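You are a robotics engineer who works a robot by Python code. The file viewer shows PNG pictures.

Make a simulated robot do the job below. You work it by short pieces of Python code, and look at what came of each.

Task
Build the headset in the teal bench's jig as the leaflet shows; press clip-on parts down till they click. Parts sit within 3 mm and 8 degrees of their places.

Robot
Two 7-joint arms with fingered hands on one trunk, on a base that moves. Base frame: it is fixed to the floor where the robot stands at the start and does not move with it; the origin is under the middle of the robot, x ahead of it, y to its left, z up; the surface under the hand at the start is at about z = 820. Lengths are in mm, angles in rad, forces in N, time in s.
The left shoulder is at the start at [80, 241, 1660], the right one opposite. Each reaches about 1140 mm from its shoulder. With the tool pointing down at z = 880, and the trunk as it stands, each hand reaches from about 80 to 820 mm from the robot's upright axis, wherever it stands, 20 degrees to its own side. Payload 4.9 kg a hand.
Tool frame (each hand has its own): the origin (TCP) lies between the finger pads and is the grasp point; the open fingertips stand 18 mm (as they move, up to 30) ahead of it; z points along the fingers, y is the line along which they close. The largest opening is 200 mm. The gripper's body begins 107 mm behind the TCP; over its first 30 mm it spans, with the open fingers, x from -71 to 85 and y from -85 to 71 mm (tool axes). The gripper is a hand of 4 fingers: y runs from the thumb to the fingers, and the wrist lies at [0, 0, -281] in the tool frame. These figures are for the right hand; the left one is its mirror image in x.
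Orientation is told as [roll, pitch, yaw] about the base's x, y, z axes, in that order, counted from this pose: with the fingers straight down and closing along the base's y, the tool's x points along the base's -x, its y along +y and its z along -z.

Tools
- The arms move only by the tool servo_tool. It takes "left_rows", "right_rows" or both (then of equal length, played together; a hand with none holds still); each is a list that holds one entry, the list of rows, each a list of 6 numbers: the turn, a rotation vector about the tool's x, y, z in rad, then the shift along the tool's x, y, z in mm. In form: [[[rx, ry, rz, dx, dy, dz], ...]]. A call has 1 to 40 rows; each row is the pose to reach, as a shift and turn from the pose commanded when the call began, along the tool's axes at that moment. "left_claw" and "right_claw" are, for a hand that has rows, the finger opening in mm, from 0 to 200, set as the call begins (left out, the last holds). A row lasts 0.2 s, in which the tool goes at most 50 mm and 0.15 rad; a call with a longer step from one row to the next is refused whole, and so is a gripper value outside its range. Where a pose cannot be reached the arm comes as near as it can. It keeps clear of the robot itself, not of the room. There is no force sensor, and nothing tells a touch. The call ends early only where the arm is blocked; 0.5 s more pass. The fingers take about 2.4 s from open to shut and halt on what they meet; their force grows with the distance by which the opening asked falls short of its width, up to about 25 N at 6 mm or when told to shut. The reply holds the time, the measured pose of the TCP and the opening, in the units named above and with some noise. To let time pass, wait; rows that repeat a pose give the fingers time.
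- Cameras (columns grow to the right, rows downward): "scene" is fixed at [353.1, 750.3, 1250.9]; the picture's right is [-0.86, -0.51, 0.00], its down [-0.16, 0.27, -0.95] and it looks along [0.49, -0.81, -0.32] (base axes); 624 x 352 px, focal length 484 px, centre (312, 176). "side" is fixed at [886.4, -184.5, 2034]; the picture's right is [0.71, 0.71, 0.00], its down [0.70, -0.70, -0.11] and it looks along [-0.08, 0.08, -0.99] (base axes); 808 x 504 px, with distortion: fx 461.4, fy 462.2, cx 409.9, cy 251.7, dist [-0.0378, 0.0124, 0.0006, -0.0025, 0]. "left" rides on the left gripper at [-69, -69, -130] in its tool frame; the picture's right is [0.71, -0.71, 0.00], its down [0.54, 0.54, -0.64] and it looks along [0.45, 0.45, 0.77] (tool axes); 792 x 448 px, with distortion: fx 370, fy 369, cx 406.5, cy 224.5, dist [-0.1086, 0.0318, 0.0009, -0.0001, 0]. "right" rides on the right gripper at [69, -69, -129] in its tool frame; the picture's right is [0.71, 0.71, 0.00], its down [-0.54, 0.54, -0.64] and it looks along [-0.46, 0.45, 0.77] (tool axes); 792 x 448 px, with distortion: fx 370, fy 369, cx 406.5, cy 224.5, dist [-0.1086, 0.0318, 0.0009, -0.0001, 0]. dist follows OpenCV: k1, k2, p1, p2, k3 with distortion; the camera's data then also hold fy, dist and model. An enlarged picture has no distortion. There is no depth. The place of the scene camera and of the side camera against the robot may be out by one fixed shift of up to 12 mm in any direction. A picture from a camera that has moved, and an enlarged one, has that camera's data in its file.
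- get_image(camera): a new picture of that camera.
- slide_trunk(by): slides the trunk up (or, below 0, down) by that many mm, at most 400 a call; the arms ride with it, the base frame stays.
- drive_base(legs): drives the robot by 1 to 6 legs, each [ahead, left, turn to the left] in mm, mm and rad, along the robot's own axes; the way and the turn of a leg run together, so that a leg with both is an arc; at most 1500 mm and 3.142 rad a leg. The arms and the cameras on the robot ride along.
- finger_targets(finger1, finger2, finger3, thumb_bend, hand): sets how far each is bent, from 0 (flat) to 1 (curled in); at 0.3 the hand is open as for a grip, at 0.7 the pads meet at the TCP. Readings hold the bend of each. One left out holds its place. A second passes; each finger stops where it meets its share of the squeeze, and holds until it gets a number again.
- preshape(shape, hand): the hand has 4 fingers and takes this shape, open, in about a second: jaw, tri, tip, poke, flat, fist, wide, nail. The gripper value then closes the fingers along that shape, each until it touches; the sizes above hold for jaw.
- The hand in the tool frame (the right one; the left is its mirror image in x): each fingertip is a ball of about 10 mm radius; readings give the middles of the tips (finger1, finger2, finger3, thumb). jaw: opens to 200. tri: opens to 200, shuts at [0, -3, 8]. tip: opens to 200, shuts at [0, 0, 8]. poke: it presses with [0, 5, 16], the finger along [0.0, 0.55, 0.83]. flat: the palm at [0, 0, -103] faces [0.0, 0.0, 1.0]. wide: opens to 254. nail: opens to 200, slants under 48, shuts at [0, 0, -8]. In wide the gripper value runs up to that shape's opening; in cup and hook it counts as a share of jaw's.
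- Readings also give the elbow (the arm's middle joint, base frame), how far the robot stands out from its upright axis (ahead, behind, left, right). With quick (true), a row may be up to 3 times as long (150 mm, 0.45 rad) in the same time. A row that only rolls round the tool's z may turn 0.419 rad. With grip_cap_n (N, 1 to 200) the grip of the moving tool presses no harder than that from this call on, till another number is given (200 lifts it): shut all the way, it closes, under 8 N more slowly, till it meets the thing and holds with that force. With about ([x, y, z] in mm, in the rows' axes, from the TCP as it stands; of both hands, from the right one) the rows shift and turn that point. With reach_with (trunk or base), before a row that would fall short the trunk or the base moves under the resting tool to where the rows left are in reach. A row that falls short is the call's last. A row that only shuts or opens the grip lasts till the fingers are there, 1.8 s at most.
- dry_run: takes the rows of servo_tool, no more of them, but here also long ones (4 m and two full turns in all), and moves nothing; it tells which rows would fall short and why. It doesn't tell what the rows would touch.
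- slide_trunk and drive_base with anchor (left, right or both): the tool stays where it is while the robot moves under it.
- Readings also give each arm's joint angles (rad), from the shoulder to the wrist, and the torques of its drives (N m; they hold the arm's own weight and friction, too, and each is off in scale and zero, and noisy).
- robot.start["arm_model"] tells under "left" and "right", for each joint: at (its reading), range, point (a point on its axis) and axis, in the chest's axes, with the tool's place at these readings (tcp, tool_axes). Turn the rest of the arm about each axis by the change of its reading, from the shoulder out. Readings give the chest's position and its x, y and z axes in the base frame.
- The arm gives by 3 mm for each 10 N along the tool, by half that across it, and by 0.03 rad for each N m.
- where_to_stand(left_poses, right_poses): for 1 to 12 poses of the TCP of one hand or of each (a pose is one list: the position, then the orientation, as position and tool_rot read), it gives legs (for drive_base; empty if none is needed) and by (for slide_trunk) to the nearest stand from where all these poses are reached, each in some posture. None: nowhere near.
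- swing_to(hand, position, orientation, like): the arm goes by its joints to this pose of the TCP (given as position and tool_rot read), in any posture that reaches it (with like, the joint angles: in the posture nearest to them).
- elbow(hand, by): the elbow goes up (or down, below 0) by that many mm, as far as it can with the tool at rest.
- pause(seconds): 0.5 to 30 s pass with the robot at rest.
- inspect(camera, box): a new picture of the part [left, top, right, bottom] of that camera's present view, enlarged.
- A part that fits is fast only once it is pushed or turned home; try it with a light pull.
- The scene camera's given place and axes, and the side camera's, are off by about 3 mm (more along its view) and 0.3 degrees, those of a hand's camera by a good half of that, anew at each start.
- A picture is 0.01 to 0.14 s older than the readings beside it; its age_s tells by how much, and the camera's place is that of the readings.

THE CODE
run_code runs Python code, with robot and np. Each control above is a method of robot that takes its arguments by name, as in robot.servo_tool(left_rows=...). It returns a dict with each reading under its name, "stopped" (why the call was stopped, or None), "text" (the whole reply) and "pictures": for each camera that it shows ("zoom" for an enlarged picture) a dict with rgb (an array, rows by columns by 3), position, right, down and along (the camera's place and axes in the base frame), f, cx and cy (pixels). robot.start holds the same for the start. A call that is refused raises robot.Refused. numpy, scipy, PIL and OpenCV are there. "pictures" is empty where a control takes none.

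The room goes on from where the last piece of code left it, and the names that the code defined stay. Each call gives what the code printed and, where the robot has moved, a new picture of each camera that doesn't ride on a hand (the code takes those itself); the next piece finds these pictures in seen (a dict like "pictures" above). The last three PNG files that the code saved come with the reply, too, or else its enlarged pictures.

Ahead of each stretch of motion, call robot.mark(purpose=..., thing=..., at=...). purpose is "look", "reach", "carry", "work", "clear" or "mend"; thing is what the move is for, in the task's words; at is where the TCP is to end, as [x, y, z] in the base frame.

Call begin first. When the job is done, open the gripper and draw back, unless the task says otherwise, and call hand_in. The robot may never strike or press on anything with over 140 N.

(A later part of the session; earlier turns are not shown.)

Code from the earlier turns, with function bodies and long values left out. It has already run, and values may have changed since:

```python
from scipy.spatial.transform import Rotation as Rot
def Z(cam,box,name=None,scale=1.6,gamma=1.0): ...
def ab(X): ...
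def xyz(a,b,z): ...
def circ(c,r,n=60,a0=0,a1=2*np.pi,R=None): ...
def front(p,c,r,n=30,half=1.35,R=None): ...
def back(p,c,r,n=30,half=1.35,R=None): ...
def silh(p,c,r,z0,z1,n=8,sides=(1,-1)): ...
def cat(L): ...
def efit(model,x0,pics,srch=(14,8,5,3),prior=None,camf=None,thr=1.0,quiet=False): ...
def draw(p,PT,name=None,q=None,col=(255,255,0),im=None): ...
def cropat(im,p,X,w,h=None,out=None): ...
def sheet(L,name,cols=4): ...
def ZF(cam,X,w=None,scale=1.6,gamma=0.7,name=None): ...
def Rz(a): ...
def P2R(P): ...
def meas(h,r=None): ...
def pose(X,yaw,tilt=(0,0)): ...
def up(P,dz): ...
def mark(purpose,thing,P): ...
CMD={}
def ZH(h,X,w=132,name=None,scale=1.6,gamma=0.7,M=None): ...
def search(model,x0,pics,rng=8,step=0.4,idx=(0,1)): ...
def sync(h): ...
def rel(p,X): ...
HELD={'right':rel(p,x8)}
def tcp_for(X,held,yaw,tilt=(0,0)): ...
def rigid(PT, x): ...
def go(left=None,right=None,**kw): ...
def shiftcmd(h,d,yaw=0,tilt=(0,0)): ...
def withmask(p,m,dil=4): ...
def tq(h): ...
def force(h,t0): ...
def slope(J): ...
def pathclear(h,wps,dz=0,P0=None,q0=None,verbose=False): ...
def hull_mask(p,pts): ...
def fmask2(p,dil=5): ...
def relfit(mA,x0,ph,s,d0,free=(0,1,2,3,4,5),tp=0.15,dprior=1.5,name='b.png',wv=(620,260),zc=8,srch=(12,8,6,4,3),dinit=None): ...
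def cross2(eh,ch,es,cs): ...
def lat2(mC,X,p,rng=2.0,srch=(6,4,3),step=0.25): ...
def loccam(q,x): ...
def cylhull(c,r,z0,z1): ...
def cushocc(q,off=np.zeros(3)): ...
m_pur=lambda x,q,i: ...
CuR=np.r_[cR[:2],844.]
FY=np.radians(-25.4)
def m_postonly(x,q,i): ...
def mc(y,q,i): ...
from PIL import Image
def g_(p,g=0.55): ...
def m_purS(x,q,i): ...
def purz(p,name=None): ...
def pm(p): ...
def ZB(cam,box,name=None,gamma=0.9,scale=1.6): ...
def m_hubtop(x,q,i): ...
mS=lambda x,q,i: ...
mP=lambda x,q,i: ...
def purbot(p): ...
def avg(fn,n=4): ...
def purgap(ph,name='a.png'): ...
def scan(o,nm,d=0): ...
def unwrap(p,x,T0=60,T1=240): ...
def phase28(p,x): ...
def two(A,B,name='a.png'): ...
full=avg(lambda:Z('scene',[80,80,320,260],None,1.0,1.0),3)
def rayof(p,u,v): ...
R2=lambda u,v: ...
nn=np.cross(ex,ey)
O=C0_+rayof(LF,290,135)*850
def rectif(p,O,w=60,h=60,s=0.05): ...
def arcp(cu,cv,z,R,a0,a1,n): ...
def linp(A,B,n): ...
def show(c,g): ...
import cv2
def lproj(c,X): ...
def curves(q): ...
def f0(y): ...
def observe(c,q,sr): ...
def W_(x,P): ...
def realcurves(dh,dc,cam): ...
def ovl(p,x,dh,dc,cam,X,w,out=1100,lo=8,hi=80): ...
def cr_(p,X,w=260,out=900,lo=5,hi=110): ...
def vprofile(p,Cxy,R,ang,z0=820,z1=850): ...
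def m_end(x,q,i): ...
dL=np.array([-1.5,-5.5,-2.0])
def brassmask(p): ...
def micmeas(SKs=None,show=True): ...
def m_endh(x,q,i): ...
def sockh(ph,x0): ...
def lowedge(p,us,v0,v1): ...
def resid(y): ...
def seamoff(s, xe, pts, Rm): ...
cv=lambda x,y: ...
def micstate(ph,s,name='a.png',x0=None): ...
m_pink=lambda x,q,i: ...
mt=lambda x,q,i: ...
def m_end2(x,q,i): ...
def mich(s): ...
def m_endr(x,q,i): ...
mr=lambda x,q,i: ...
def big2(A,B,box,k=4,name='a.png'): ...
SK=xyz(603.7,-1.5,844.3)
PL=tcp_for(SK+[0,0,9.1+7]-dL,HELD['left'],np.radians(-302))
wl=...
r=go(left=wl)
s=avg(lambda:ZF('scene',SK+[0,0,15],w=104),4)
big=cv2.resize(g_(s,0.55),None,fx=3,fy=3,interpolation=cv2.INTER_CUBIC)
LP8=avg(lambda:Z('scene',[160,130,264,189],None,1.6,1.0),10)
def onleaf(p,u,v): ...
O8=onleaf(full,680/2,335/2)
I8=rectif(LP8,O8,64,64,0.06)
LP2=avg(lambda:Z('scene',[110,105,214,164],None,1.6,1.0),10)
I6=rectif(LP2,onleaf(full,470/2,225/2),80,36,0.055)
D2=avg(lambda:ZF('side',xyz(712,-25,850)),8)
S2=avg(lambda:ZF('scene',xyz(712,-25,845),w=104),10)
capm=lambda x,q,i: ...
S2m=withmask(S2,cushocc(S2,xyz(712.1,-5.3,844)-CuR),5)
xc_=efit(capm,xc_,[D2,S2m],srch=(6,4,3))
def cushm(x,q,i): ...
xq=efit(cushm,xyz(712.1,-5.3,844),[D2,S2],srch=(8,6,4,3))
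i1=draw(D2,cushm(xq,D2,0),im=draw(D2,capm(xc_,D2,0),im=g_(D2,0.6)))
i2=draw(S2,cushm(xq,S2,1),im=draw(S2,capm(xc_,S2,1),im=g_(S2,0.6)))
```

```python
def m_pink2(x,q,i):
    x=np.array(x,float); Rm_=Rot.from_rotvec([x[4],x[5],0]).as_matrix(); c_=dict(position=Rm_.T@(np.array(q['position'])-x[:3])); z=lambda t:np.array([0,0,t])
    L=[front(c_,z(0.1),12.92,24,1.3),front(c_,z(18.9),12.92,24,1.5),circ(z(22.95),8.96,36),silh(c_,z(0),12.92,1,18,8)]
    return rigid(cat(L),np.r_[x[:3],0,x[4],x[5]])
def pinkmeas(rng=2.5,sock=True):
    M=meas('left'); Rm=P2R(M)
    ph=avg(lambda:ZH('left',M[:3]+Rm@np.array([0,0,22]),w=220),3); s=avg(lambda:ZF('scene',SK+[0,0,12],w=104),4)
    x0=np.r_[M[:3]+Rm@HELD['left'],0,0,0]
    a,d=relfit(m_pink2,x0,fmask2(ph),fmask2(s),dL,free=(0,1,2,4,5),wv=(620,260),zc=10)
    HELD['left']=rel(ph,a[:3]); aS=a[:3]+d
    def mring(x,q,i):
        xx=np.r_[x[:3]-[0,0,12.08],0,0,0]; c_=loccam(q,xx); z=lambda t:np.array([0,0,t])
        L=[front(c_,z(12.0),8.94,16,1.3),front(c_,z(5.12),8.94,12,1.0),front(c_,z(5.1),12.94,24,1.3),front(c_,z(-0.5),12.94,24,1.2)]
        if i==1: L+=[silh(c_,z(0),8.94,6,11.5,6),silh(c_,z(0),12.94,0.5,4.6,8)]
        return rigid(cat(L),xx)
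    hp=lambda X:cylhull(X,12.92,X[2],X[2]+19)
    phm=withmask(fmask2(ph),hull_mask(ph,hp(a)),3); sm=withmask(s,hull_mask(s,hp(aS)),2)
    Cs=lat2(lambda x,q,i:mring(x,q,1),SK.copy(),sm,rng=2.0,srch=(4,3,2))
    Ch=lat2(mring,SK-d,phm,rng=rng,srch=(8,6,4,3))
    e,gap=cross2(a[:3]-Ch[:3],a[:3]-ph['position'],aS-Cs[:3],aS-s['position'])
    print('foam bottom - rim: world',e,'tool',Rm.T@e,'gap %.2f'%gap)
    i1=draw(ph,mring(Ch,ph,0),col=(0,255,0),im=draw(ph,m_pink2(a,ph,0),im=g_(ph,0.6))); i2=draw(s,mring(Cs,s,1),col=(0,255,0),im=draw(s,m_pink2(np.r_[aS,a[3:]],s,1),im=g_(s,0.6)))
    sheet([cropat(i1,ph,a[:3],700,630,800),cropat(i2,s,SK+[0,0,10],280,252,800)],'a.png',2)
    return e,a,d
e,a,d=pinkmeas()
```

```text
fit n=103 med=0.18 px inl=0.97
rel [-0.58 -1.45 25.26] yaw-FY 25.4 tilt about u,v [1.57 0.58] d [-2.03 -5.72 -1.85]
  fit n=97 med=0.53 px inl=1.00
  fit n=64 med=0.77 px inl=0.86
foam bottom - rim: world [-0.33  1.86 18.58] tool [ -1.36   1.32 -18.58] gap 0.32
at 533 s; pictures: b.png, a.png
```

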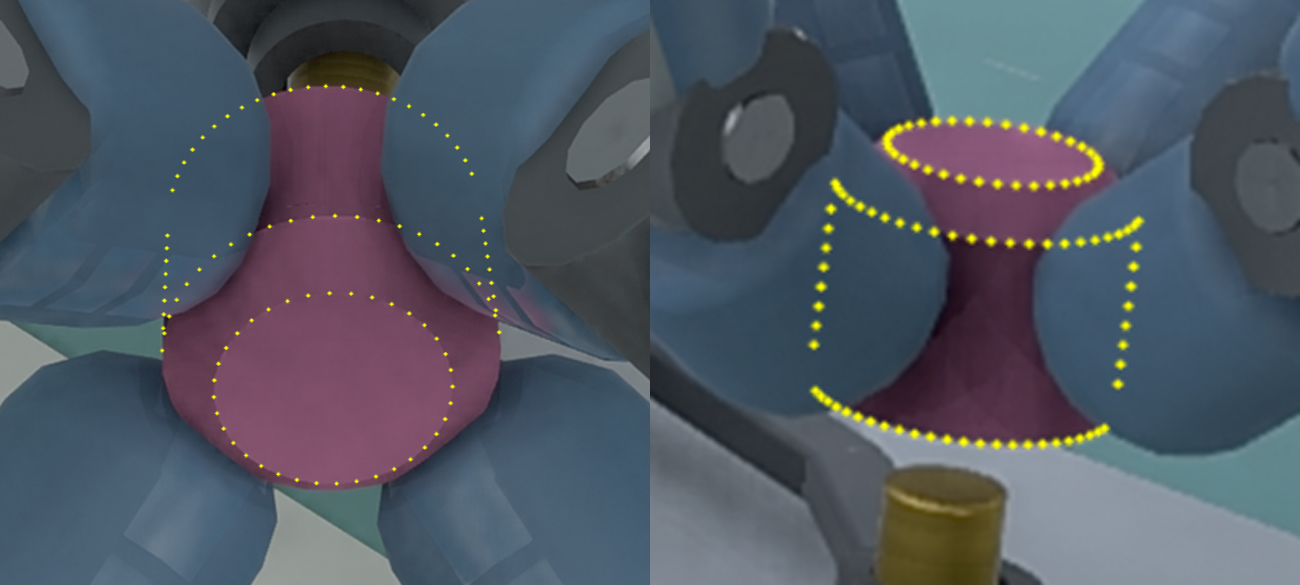

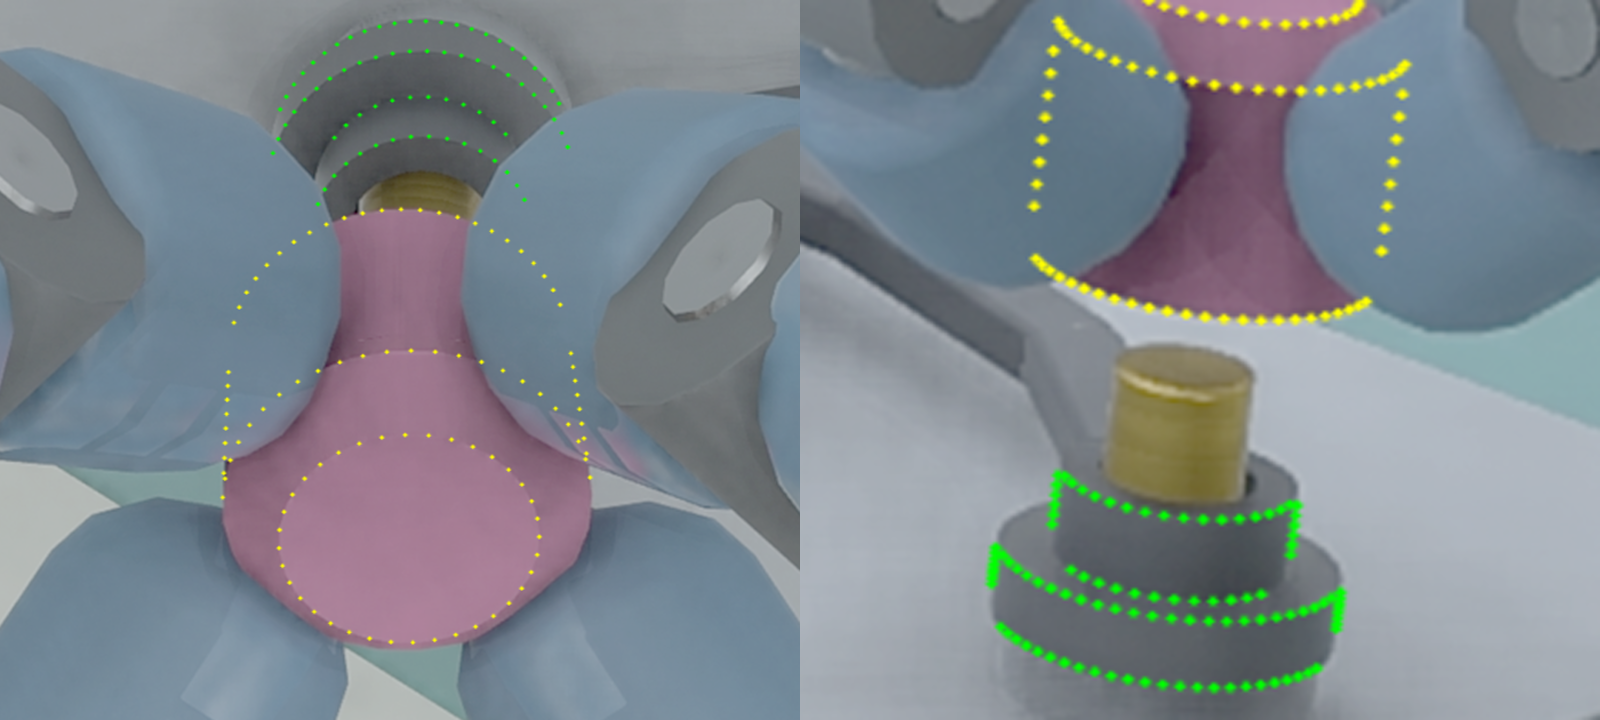

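```python
h='left'
P=shiftcmd(h,np.array([0.33,-1.86,-16.0]))
r=go(left=[(up(P,8),5,1),(P,3.5,0)])
e,a,d=pinkmeas()
```

```text
t534.9 left abz [603.58   4.5  872.2 ] yaw -301.8 err [1.4  1.36 0.8 ] [-3.  2.  3.] w 21.6 q [-1.3  -0.09  0.33  1.85  0.03 -1.75 -2.09] chest z 1565.9
   fk-true [-0.91  1.1   2.06]  read-true [ 2.63 -0.15  1.01]
  fit n=104 med=0.22 px inl=0.99
rel [-0.61 -1.52 25.18] yaw-FY 25.4 tilt about u,v [1.56 0.15] d [-2.26 -4.87 -1.91]
  fit n=75 med=0.68 px inl=0.96
  fit n=10 med=0.38 px inl=0.80
foam bottom - rim: world [2.44 0.47 0.11] tool [-1.69 -1.82 -0.12] gap 2.62
at 535 s; pictures: scene, side, b.png, a.png
```

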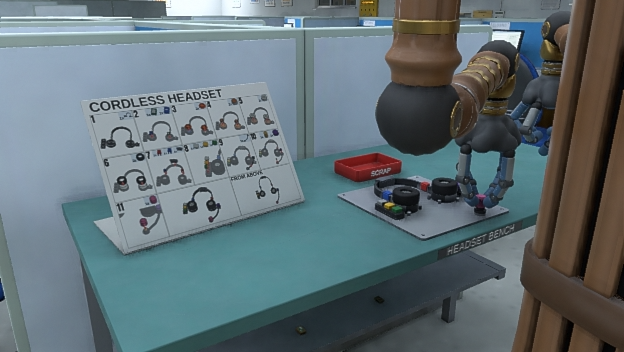

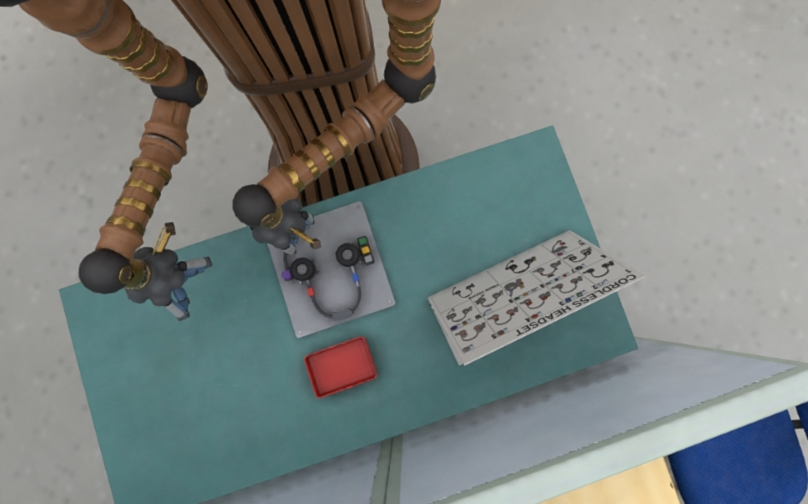

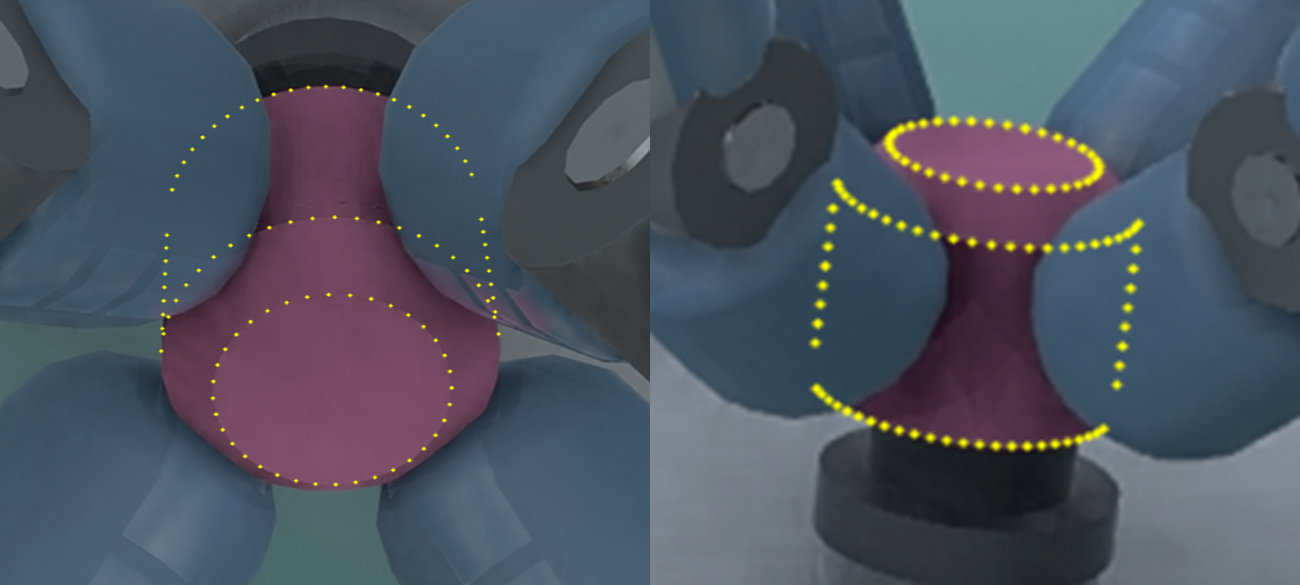

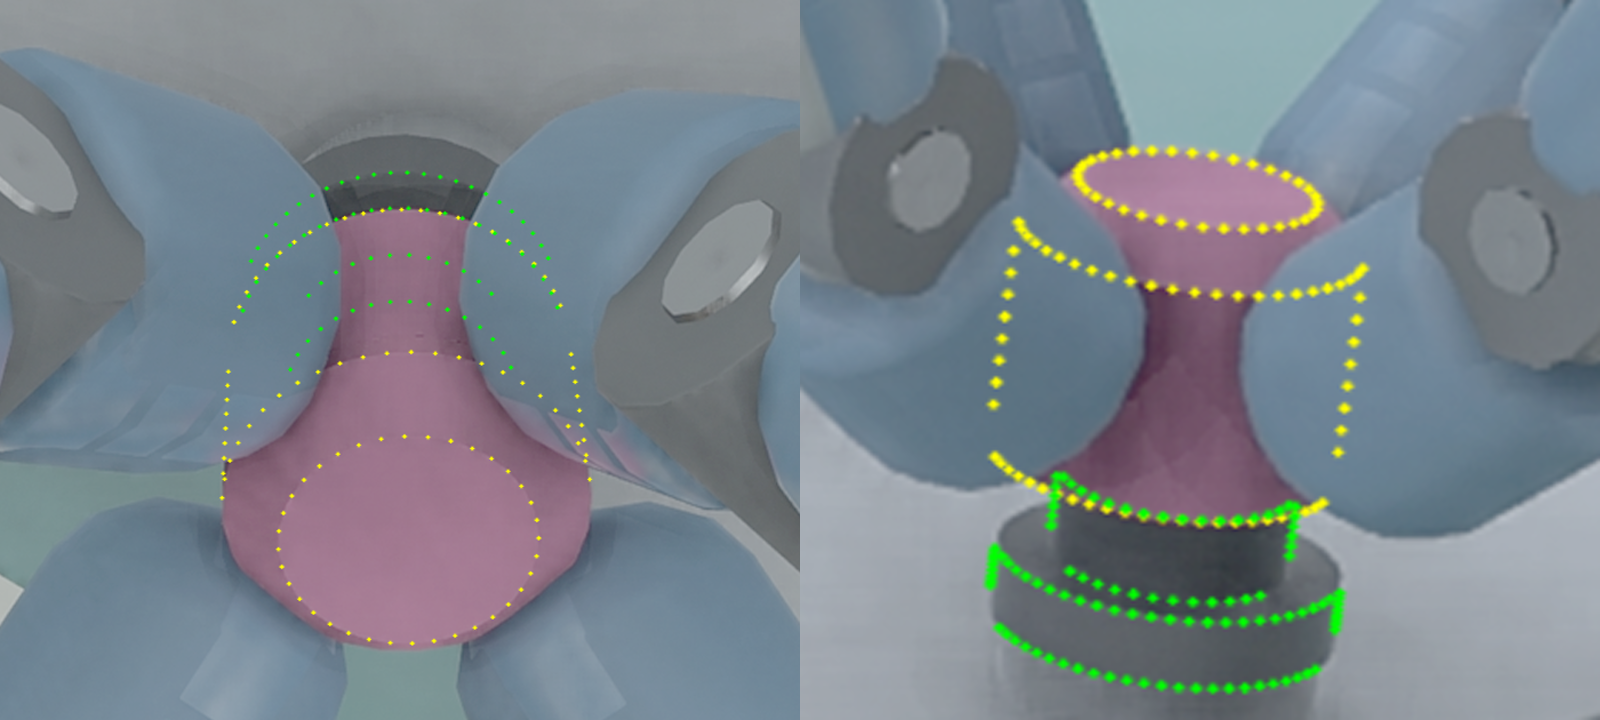

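```python
def pinkmeas(e0,rng=1.2):
    M=meas('left'); Rm=P2R(M)
    ph=avg(lambda:ZH('left',M[:3]+Rm@np.array([0,0,22]),w=220),3); s=avg(lambda:ZF('scene',SK+[0,0,12],w=104),4)
    x0=np.r_[M[:3]+Rm@HELD['left'],0,0,0]
    a,d=relfit(m_pink2,x0,fmask2(ph),fmask2(s),dL,free=(0,1,2,4,5),wv=(620,260),zc=10)
    HELD['left']=rel(ph,a[:3]); aS=a[:3]+d
    def mring(x,q,i):
        xx=np.r_[x[:3]-[0,0,12.08],0,0,0]; c_=loccam(q,xx); z=lambda t:np.array([0,0,t])
        L=[front(c_,z(5.1),12.94,30,1.3),front(c_,z(-0.5),12.94,30,1.2)]
        if i==1: L+=[front(c_,z(5.12),8.94,12,1.0),silh(c_,z(0),8.94,6,11.5,6),silh(c_,z(0),12.94,0.5,4.6,8)]
        return rigid(cat(L),xx)
    hp=lambda X:cylhull(X,12.92,X[2],X[2]+19)
    phm=withmask(fmask2(ph),hull_mask(ph,hp(a)),6); sm=withmask(s,hull_mask(s,hp(aS)),2)
    Cs=lat2(lambda x,q,i:mring(x,q,1),SK.copy(),sm,rng=2.0,srch=(4,3,2))
    Ch=lat2(mring,a[:3]-e0,phm,rng=rng,srch=(8,6,4,3))
    e,gap=cross2(a[:3]-Ch[:3],a[:3]-ph['position'],aS-Cs[:3],aS-s['position'])
    print('foam bottom - rim: world',e,'tool',Rm.T@e,'gap %.2f'%gap)
    i1=draw(ph,mring(Ch,ph,0),col=(0,255,0),im=draw(ph,m_pink2(a,ph,0),im=g_(ph,0.6))); i2=draw(s,mring(Cs,s,1),col=(0,255,0),im=draw(s,m_pink2(np.r_[aS,a[3:]],s,1),im=g_(s,0.6)))
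    sheet([cropat(i1,ph,a[:3],700,630,800),cropat(i2,s,SK+[0,0,10],280,252,800)],'a.png',2)
    return e,a,d
e,a,d=pinkmeas(np.array([0.8,0.3,1.5]))
```

```text
fit n=102 med=0.22 px inl=0.98
rel [-0.61 -1.51 25.2 ] yaw-FY 25.4 tilt about u,v [1.56 0.14] d [-2.24 -4.91 -1.9 ]
  fit n=89 med=0.71 px inl=0.96
  fit n=24 med=0.33 px inl=0.67
foam bottom - rim: world [1.26 0.45 1.03] tool [-1.05 -0.84 -1.03] gap 0.21
at 535 s; pictures: b.png, a.png
```

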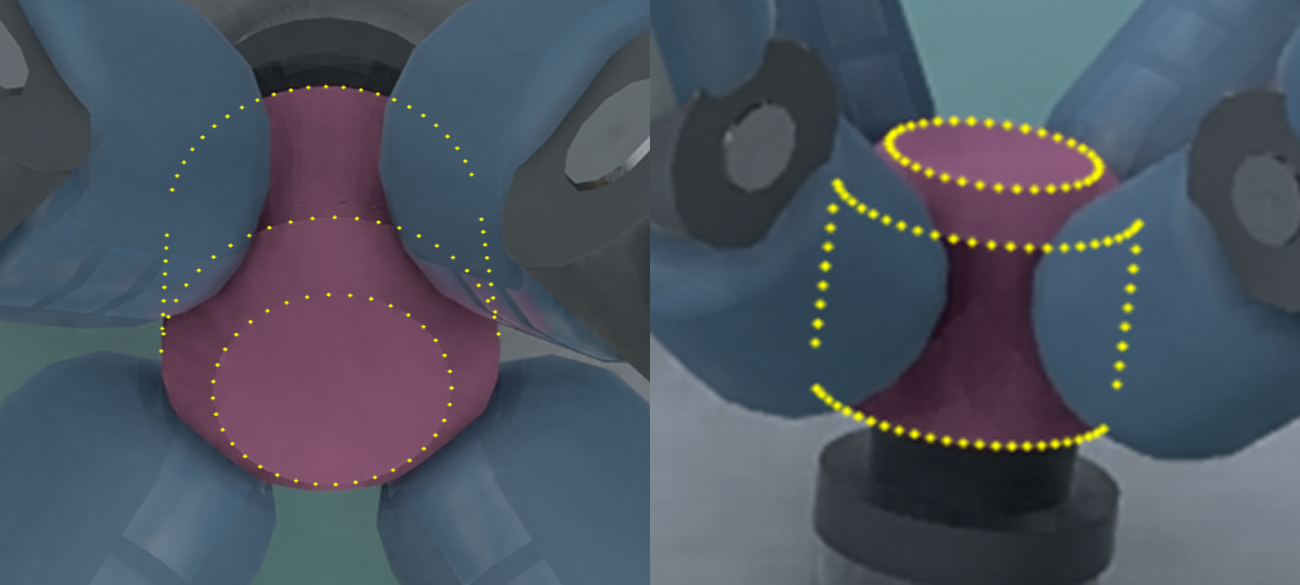

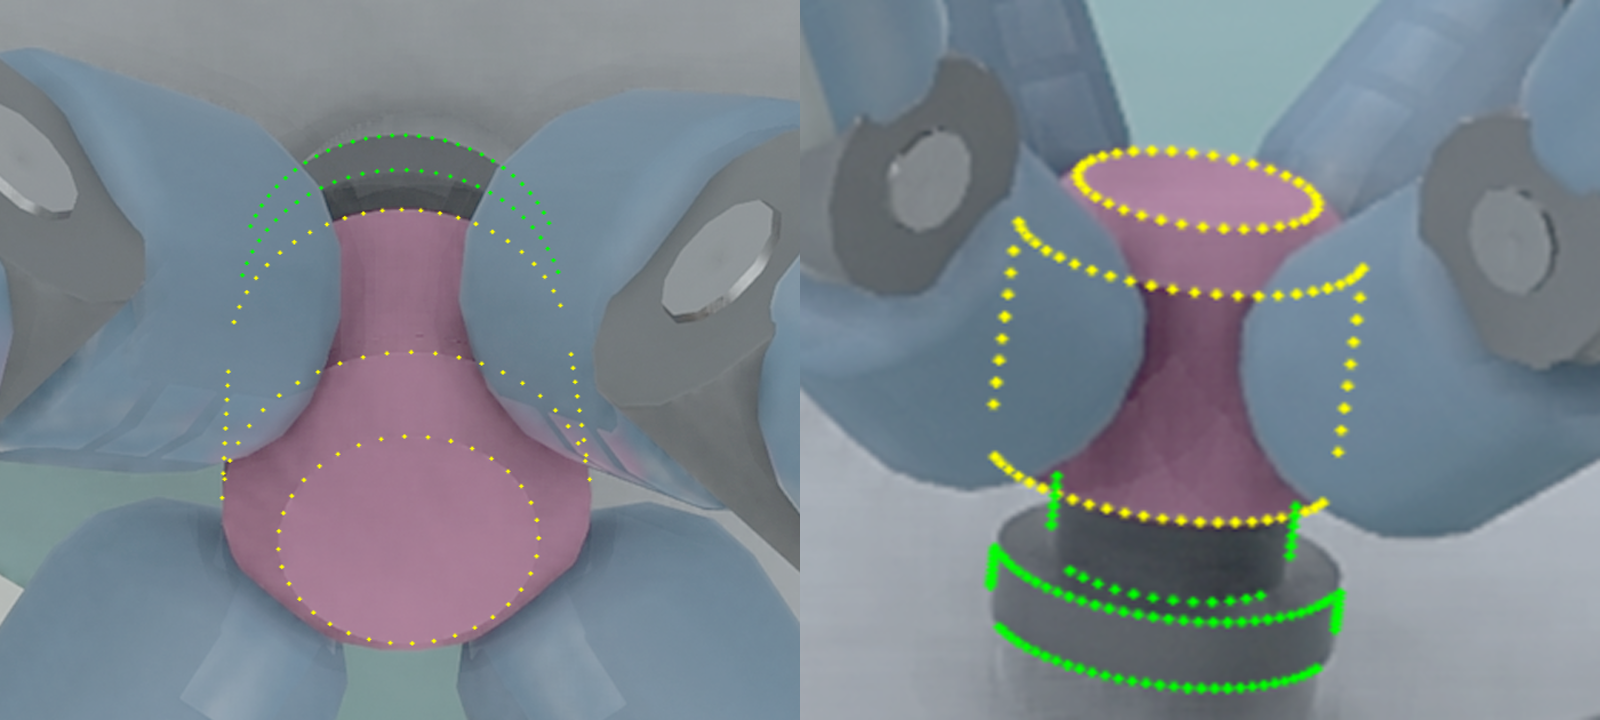

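```python
h='left'
t0=tq(h)
P=shiftcmd(h,np.array([-1.3,-0.45,0.0]))
r=go(left=[(P,0.7,0),(up(P,-3.6),1.5,0)])
print(force(h,t0),r['left_fingertips'])
e,a,d=pinkmeas(np.array([0.0,0.0,-2.5]))
```

```text
t536.3 left abz [603.88   0.29 868.8 ] yaw -301.8 err [ 1.1  -2.09  1.  ] [-3.  2.  3.] w 22.4 q [-1.3  -0.09  0.32  1.83  0.03 -1.75 -2.09] chest z 1566.0
   fk-true [-1.76 -2.47  3.49]  read-true [ 3.89 -3.37  1.21]
(np.float64(-3.276935097454468), array([-0.17, -0.68, -3.69])) [[-20.5, -0.2, 7.8], [0.3, 20.2, 7.8], [20.0, -1.3, 7.9], [0.4, -19.9, 6.9]]
  fit n=99 med=0.23 px inl=0.98
rel [-1.43 -1.62 24.42] yaw-FY 25.4 tilt about u,v [ 3.57 -0.25] d [-3.06 -5.33 -1.12]
  fit n=86 med=0.82 px inl=0.95
  fit n=21 med=0.21 px inl=0.90
foam bottom - rim: world [ 0.42 -2.16 -1.2 ] tool [ 1.61 -1.5   1.2 ] gap 2.64
at 536 s; pictures: scene, side, b.png, a.png
```

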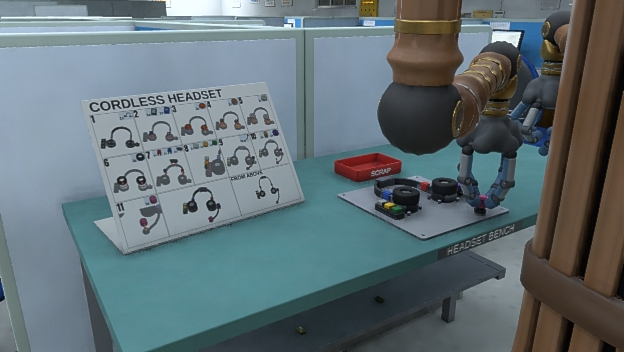

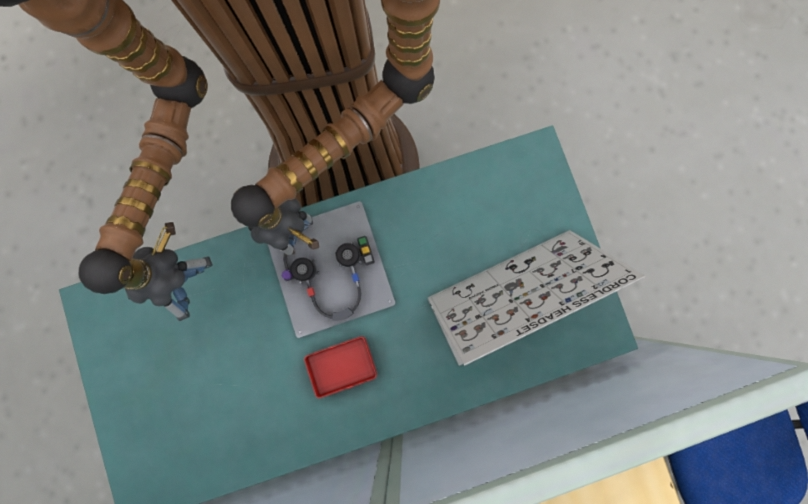

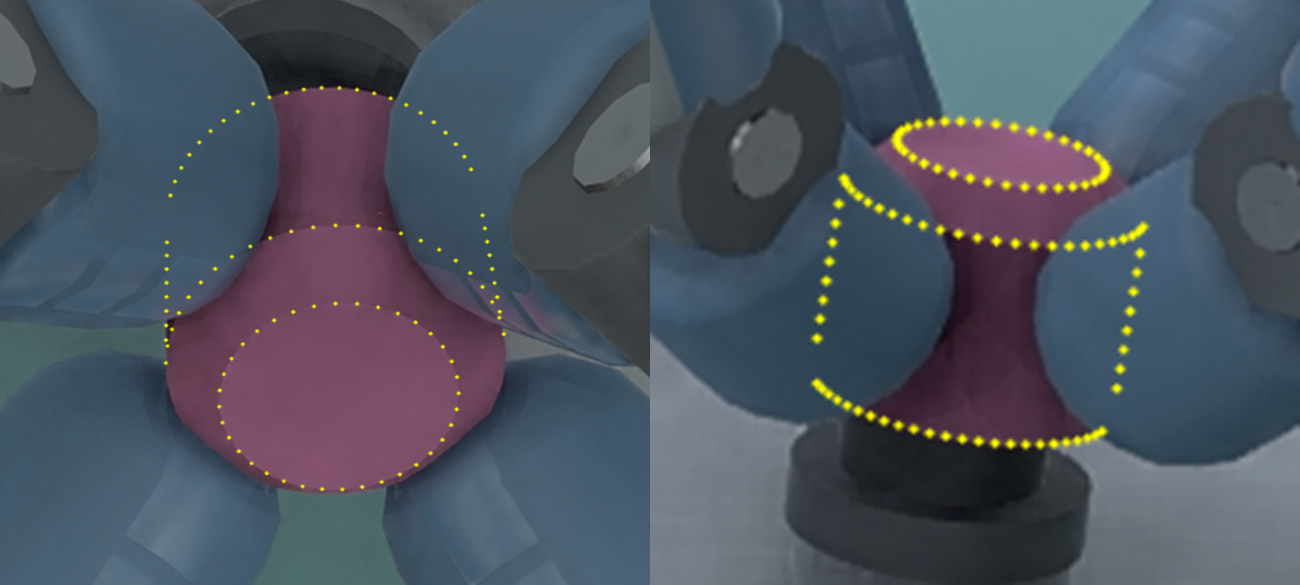

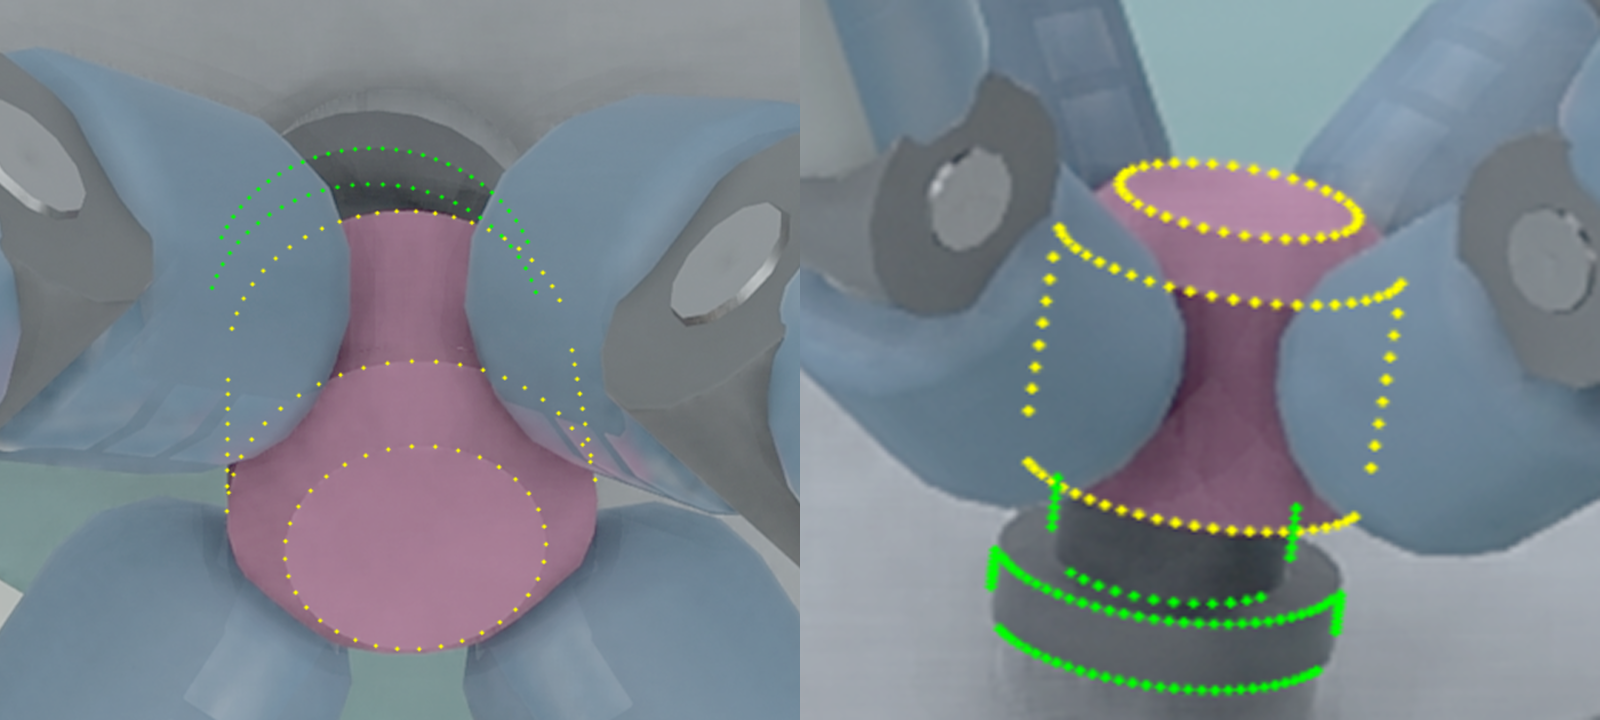

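```python
e,a,d=pinkmeas(np.array([-1.2,-2.0,0.0]))
print(CMD['left'][:3]-meas('left')[:3])
```

```text
fit n=98 med=0.25 px inl=0.99
rel [-1.43 -1.6  24.44] yaw-FY 25.4 tilt about u,v [ 3.59 -0.23] d [-3.05 -5.32 -1.1 ]
  fit n=85 med=0.75 px inl=0.94
  fit n=30 med=0.61 px inl=0.70
foam bottom - rim: world [-0.73 -2.2  -0.28] tool [ 2.26 -0.54  0.29] gap 0.21
[-1.1   2.09 -1.  ]
at 536 s; pictures: b.png, a.png
```

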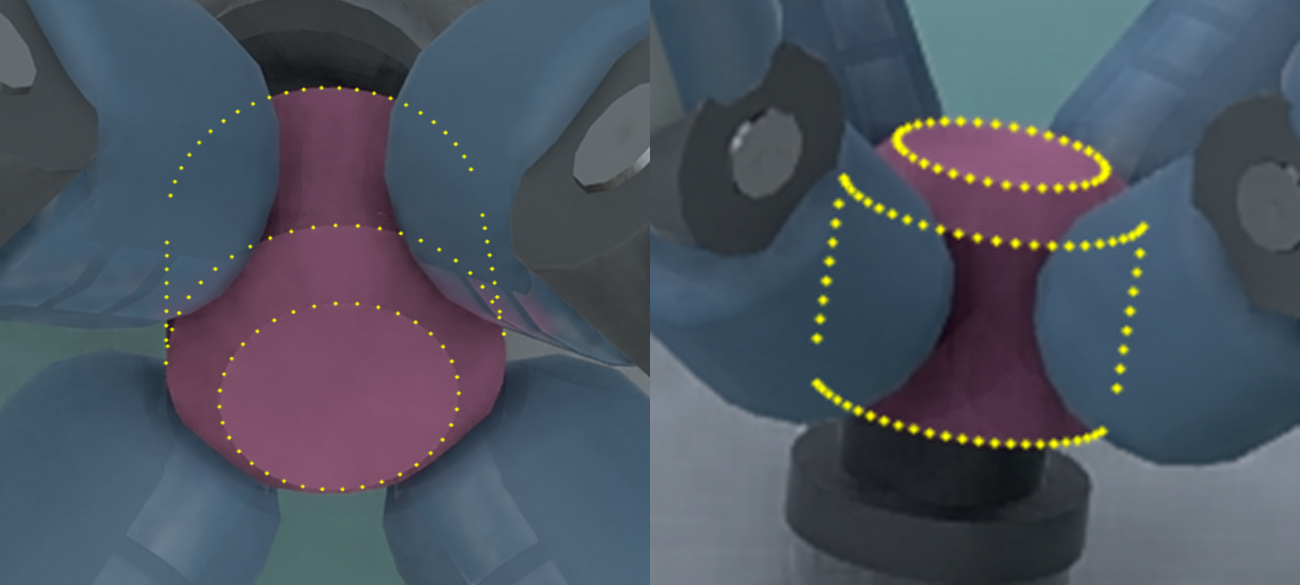

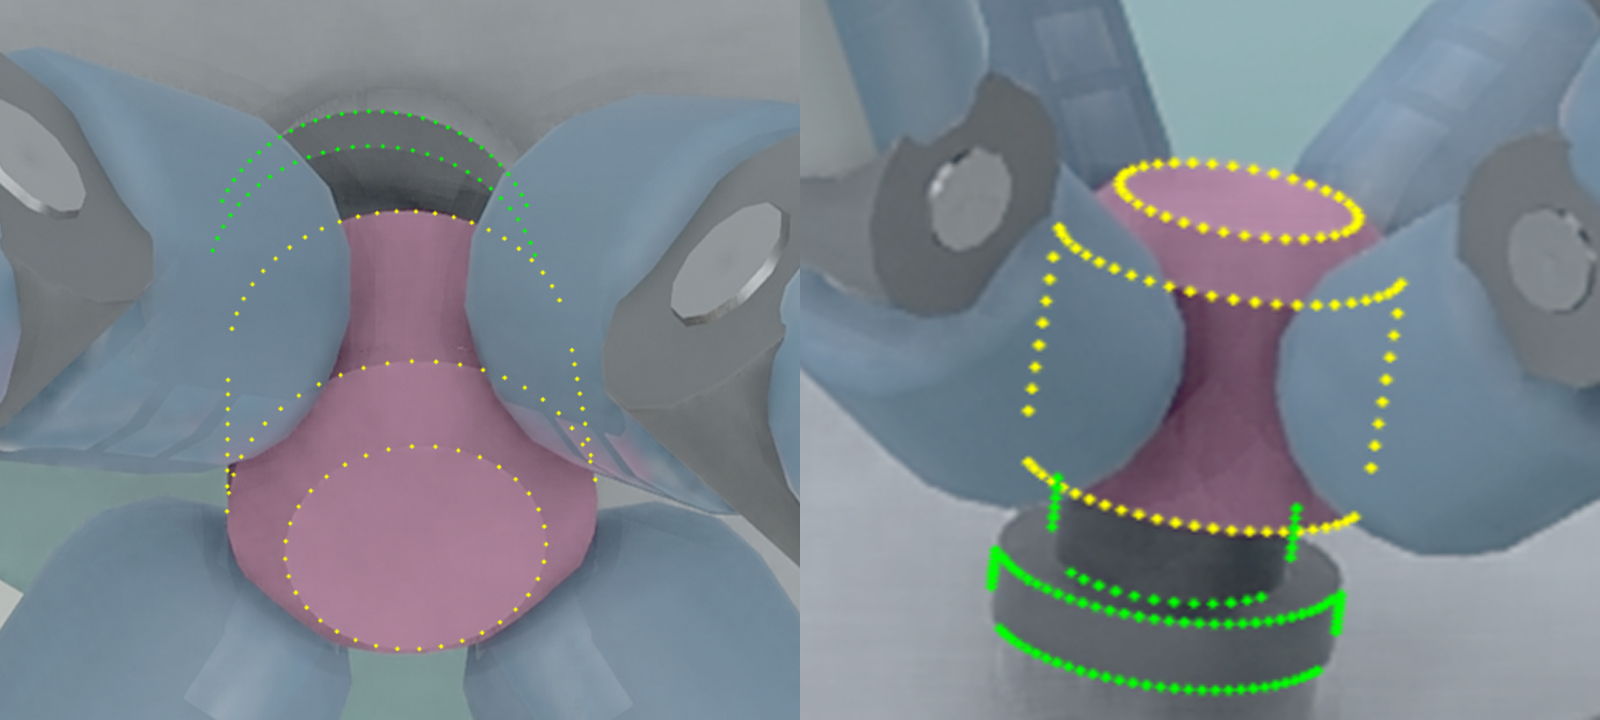

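```python
h='left'
P=shiftcmd(h,np.array([0.3,0.9,2.2]))
r=go(left=[(P,1.2,0)])
print(force(h,t0),r['left_fingertips'])
e,a,d=pinkmeas(np.array([0.0,-0.3,0.3]),rng=1.6)
```

```text
t536.9 left abz [602.5    3.52 869.7 ] yaw -301.8 err [ 1.    0.51 -0.3 ] [-3.  2.  3.] w 22.4 q [-1.3  -0.09  0.32  1.84  0.03 -1.75 -2.09] chest z 1565.8
   fk-true [-2.28 -0.01  1.18]  read-true [ 2.65 -1.09 -0.09]
(np.float64(1.2545482446406946), array([0.41, 0.95, 1.84])) [[-20.5, -0.2, 7.8], [0.3, 20.2, 7.8], [20.0, -1.3, 7.9], [-0.2, -21.1, 7.0]]
  fit n=101 med=0.26 px inl=0.99
rel [-0.89 -1.67 24.94] yaw-FY 25.4 tilt about u,v [ 1.7  -0.33] d [-2.31 -5.25 -0.81]
  fit n=85 med=0.78 px inl=0.94
  fit n=28 med=0.62 px inl=0.57
foam bottom - rim: world [ 0.11 -0.53 -0.17] tool [ 0.39 -0.38  0.17] gap 0.39
at 537 s; pictures: scene, side, b.png, a.png
```

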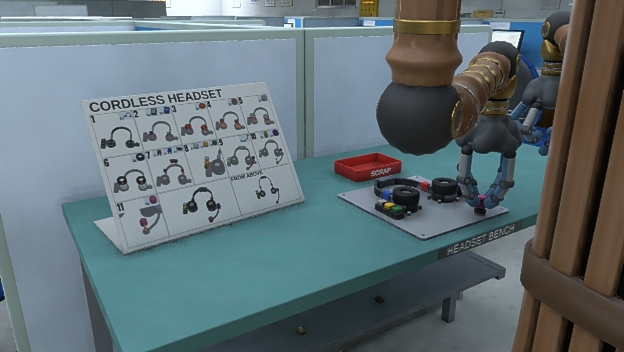

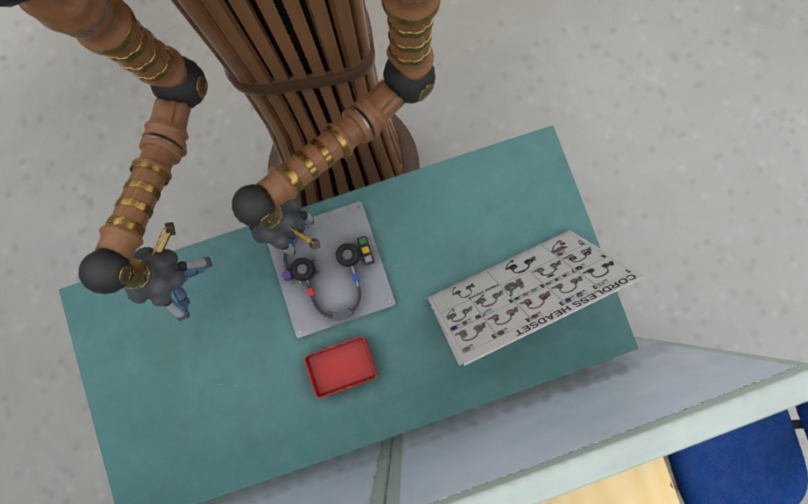

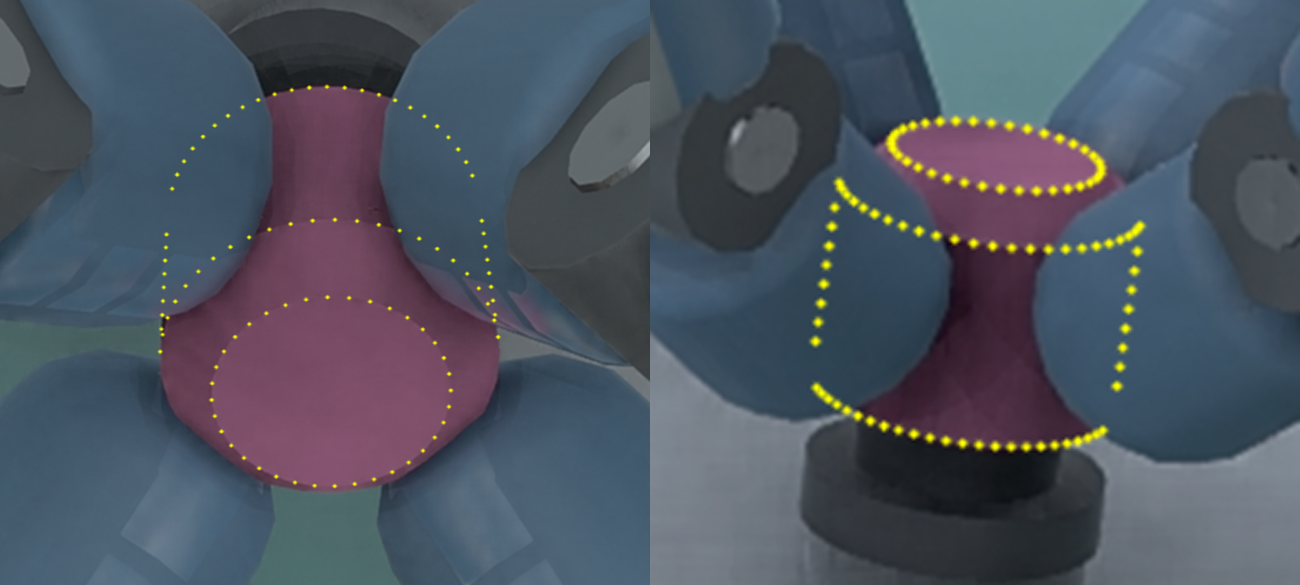

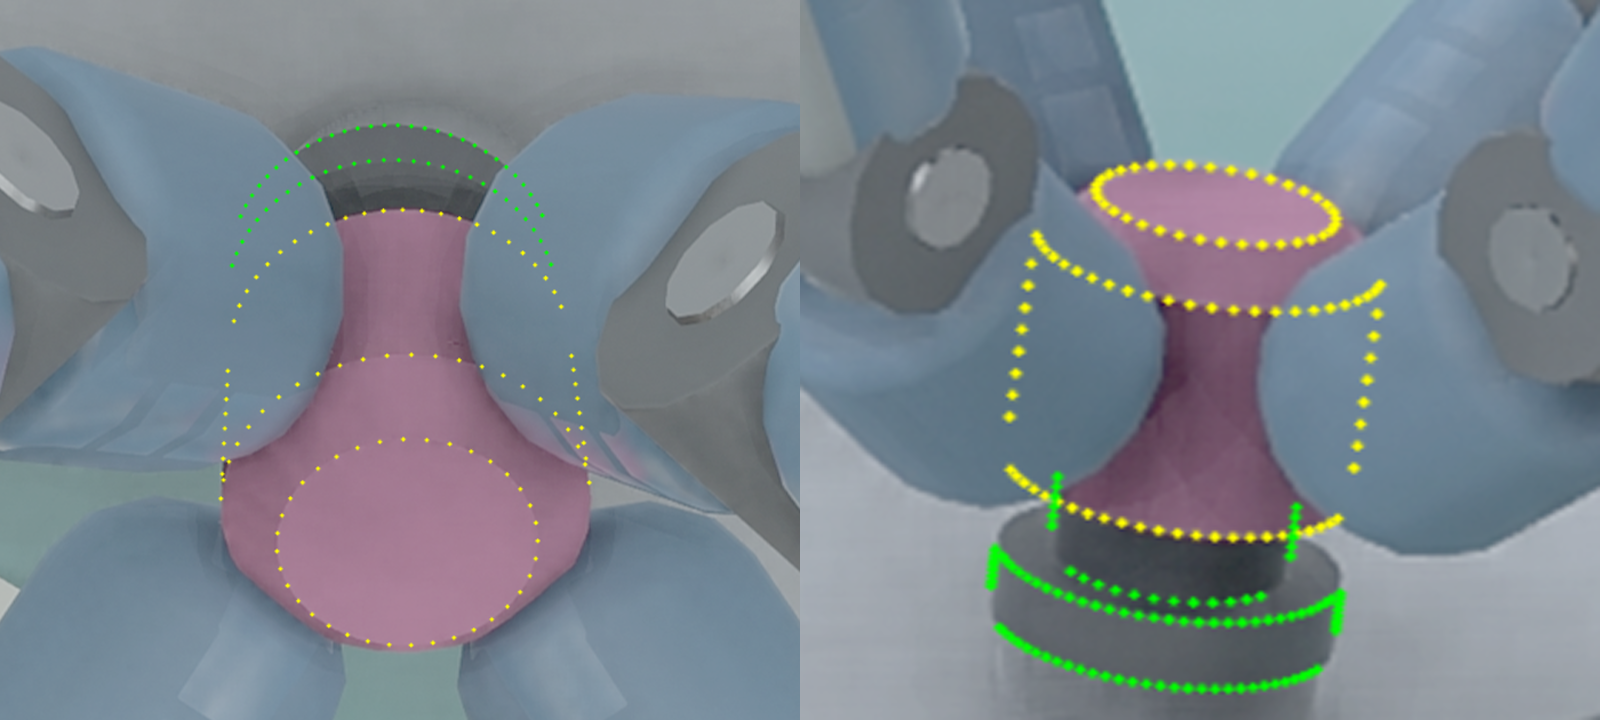

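```python
h='left'
t0=tq(h)
P=shiftcmd(h,np.array([0.0,0.7,-4.0]))
r=go(left=[(P,1.5,0)])
print(force(h,t0),r['left_fingertips'])
e,a,d=pinkmeas(np.array([0.0,0.0,-3.8]),rng=1.3)
```

```text
t537.8 left abz [600.71   2.18 865.  ] yaw -301.8 err [-1.2  -0.59 -1.  ] [-3.  2.  3.] w 22.4 q [-1.3  -0.09  0.32  1.83  0.03 -1.74 -2.09] chest z 1565.9
   fk-true [-2.02 -1.2   1.93]  read-true [ 1.16 -3.05 -0.79]
(np.float64(-0.7228656788656826), array([-1.59,  0.01, -0.8 ])) [[-20.5, -0.2, 7.8], [0.3, 20.2, 7.8], [20.0, -1.3, 7.9], [-0.2, -21.1, 7.0]]
  fit n=103 med=0.24 px inl=0.95
rel [-1.03 -1.83 24.91] yaw-FY 25.4 tilt about u,v [ 1.96 -0.72] d [-1.23 -5.09 -0.5 ]
  fit n=70 med=0.74 px inl=0.99
  fit n=24 med=0.50 px inl=0.58
foam bottom - rim: world [-0.68  0.14 -4.27] tool [0.23 0.65 4.27] gap 0.26
at 538 s; pictures: scene, side, b.png, a.png
```

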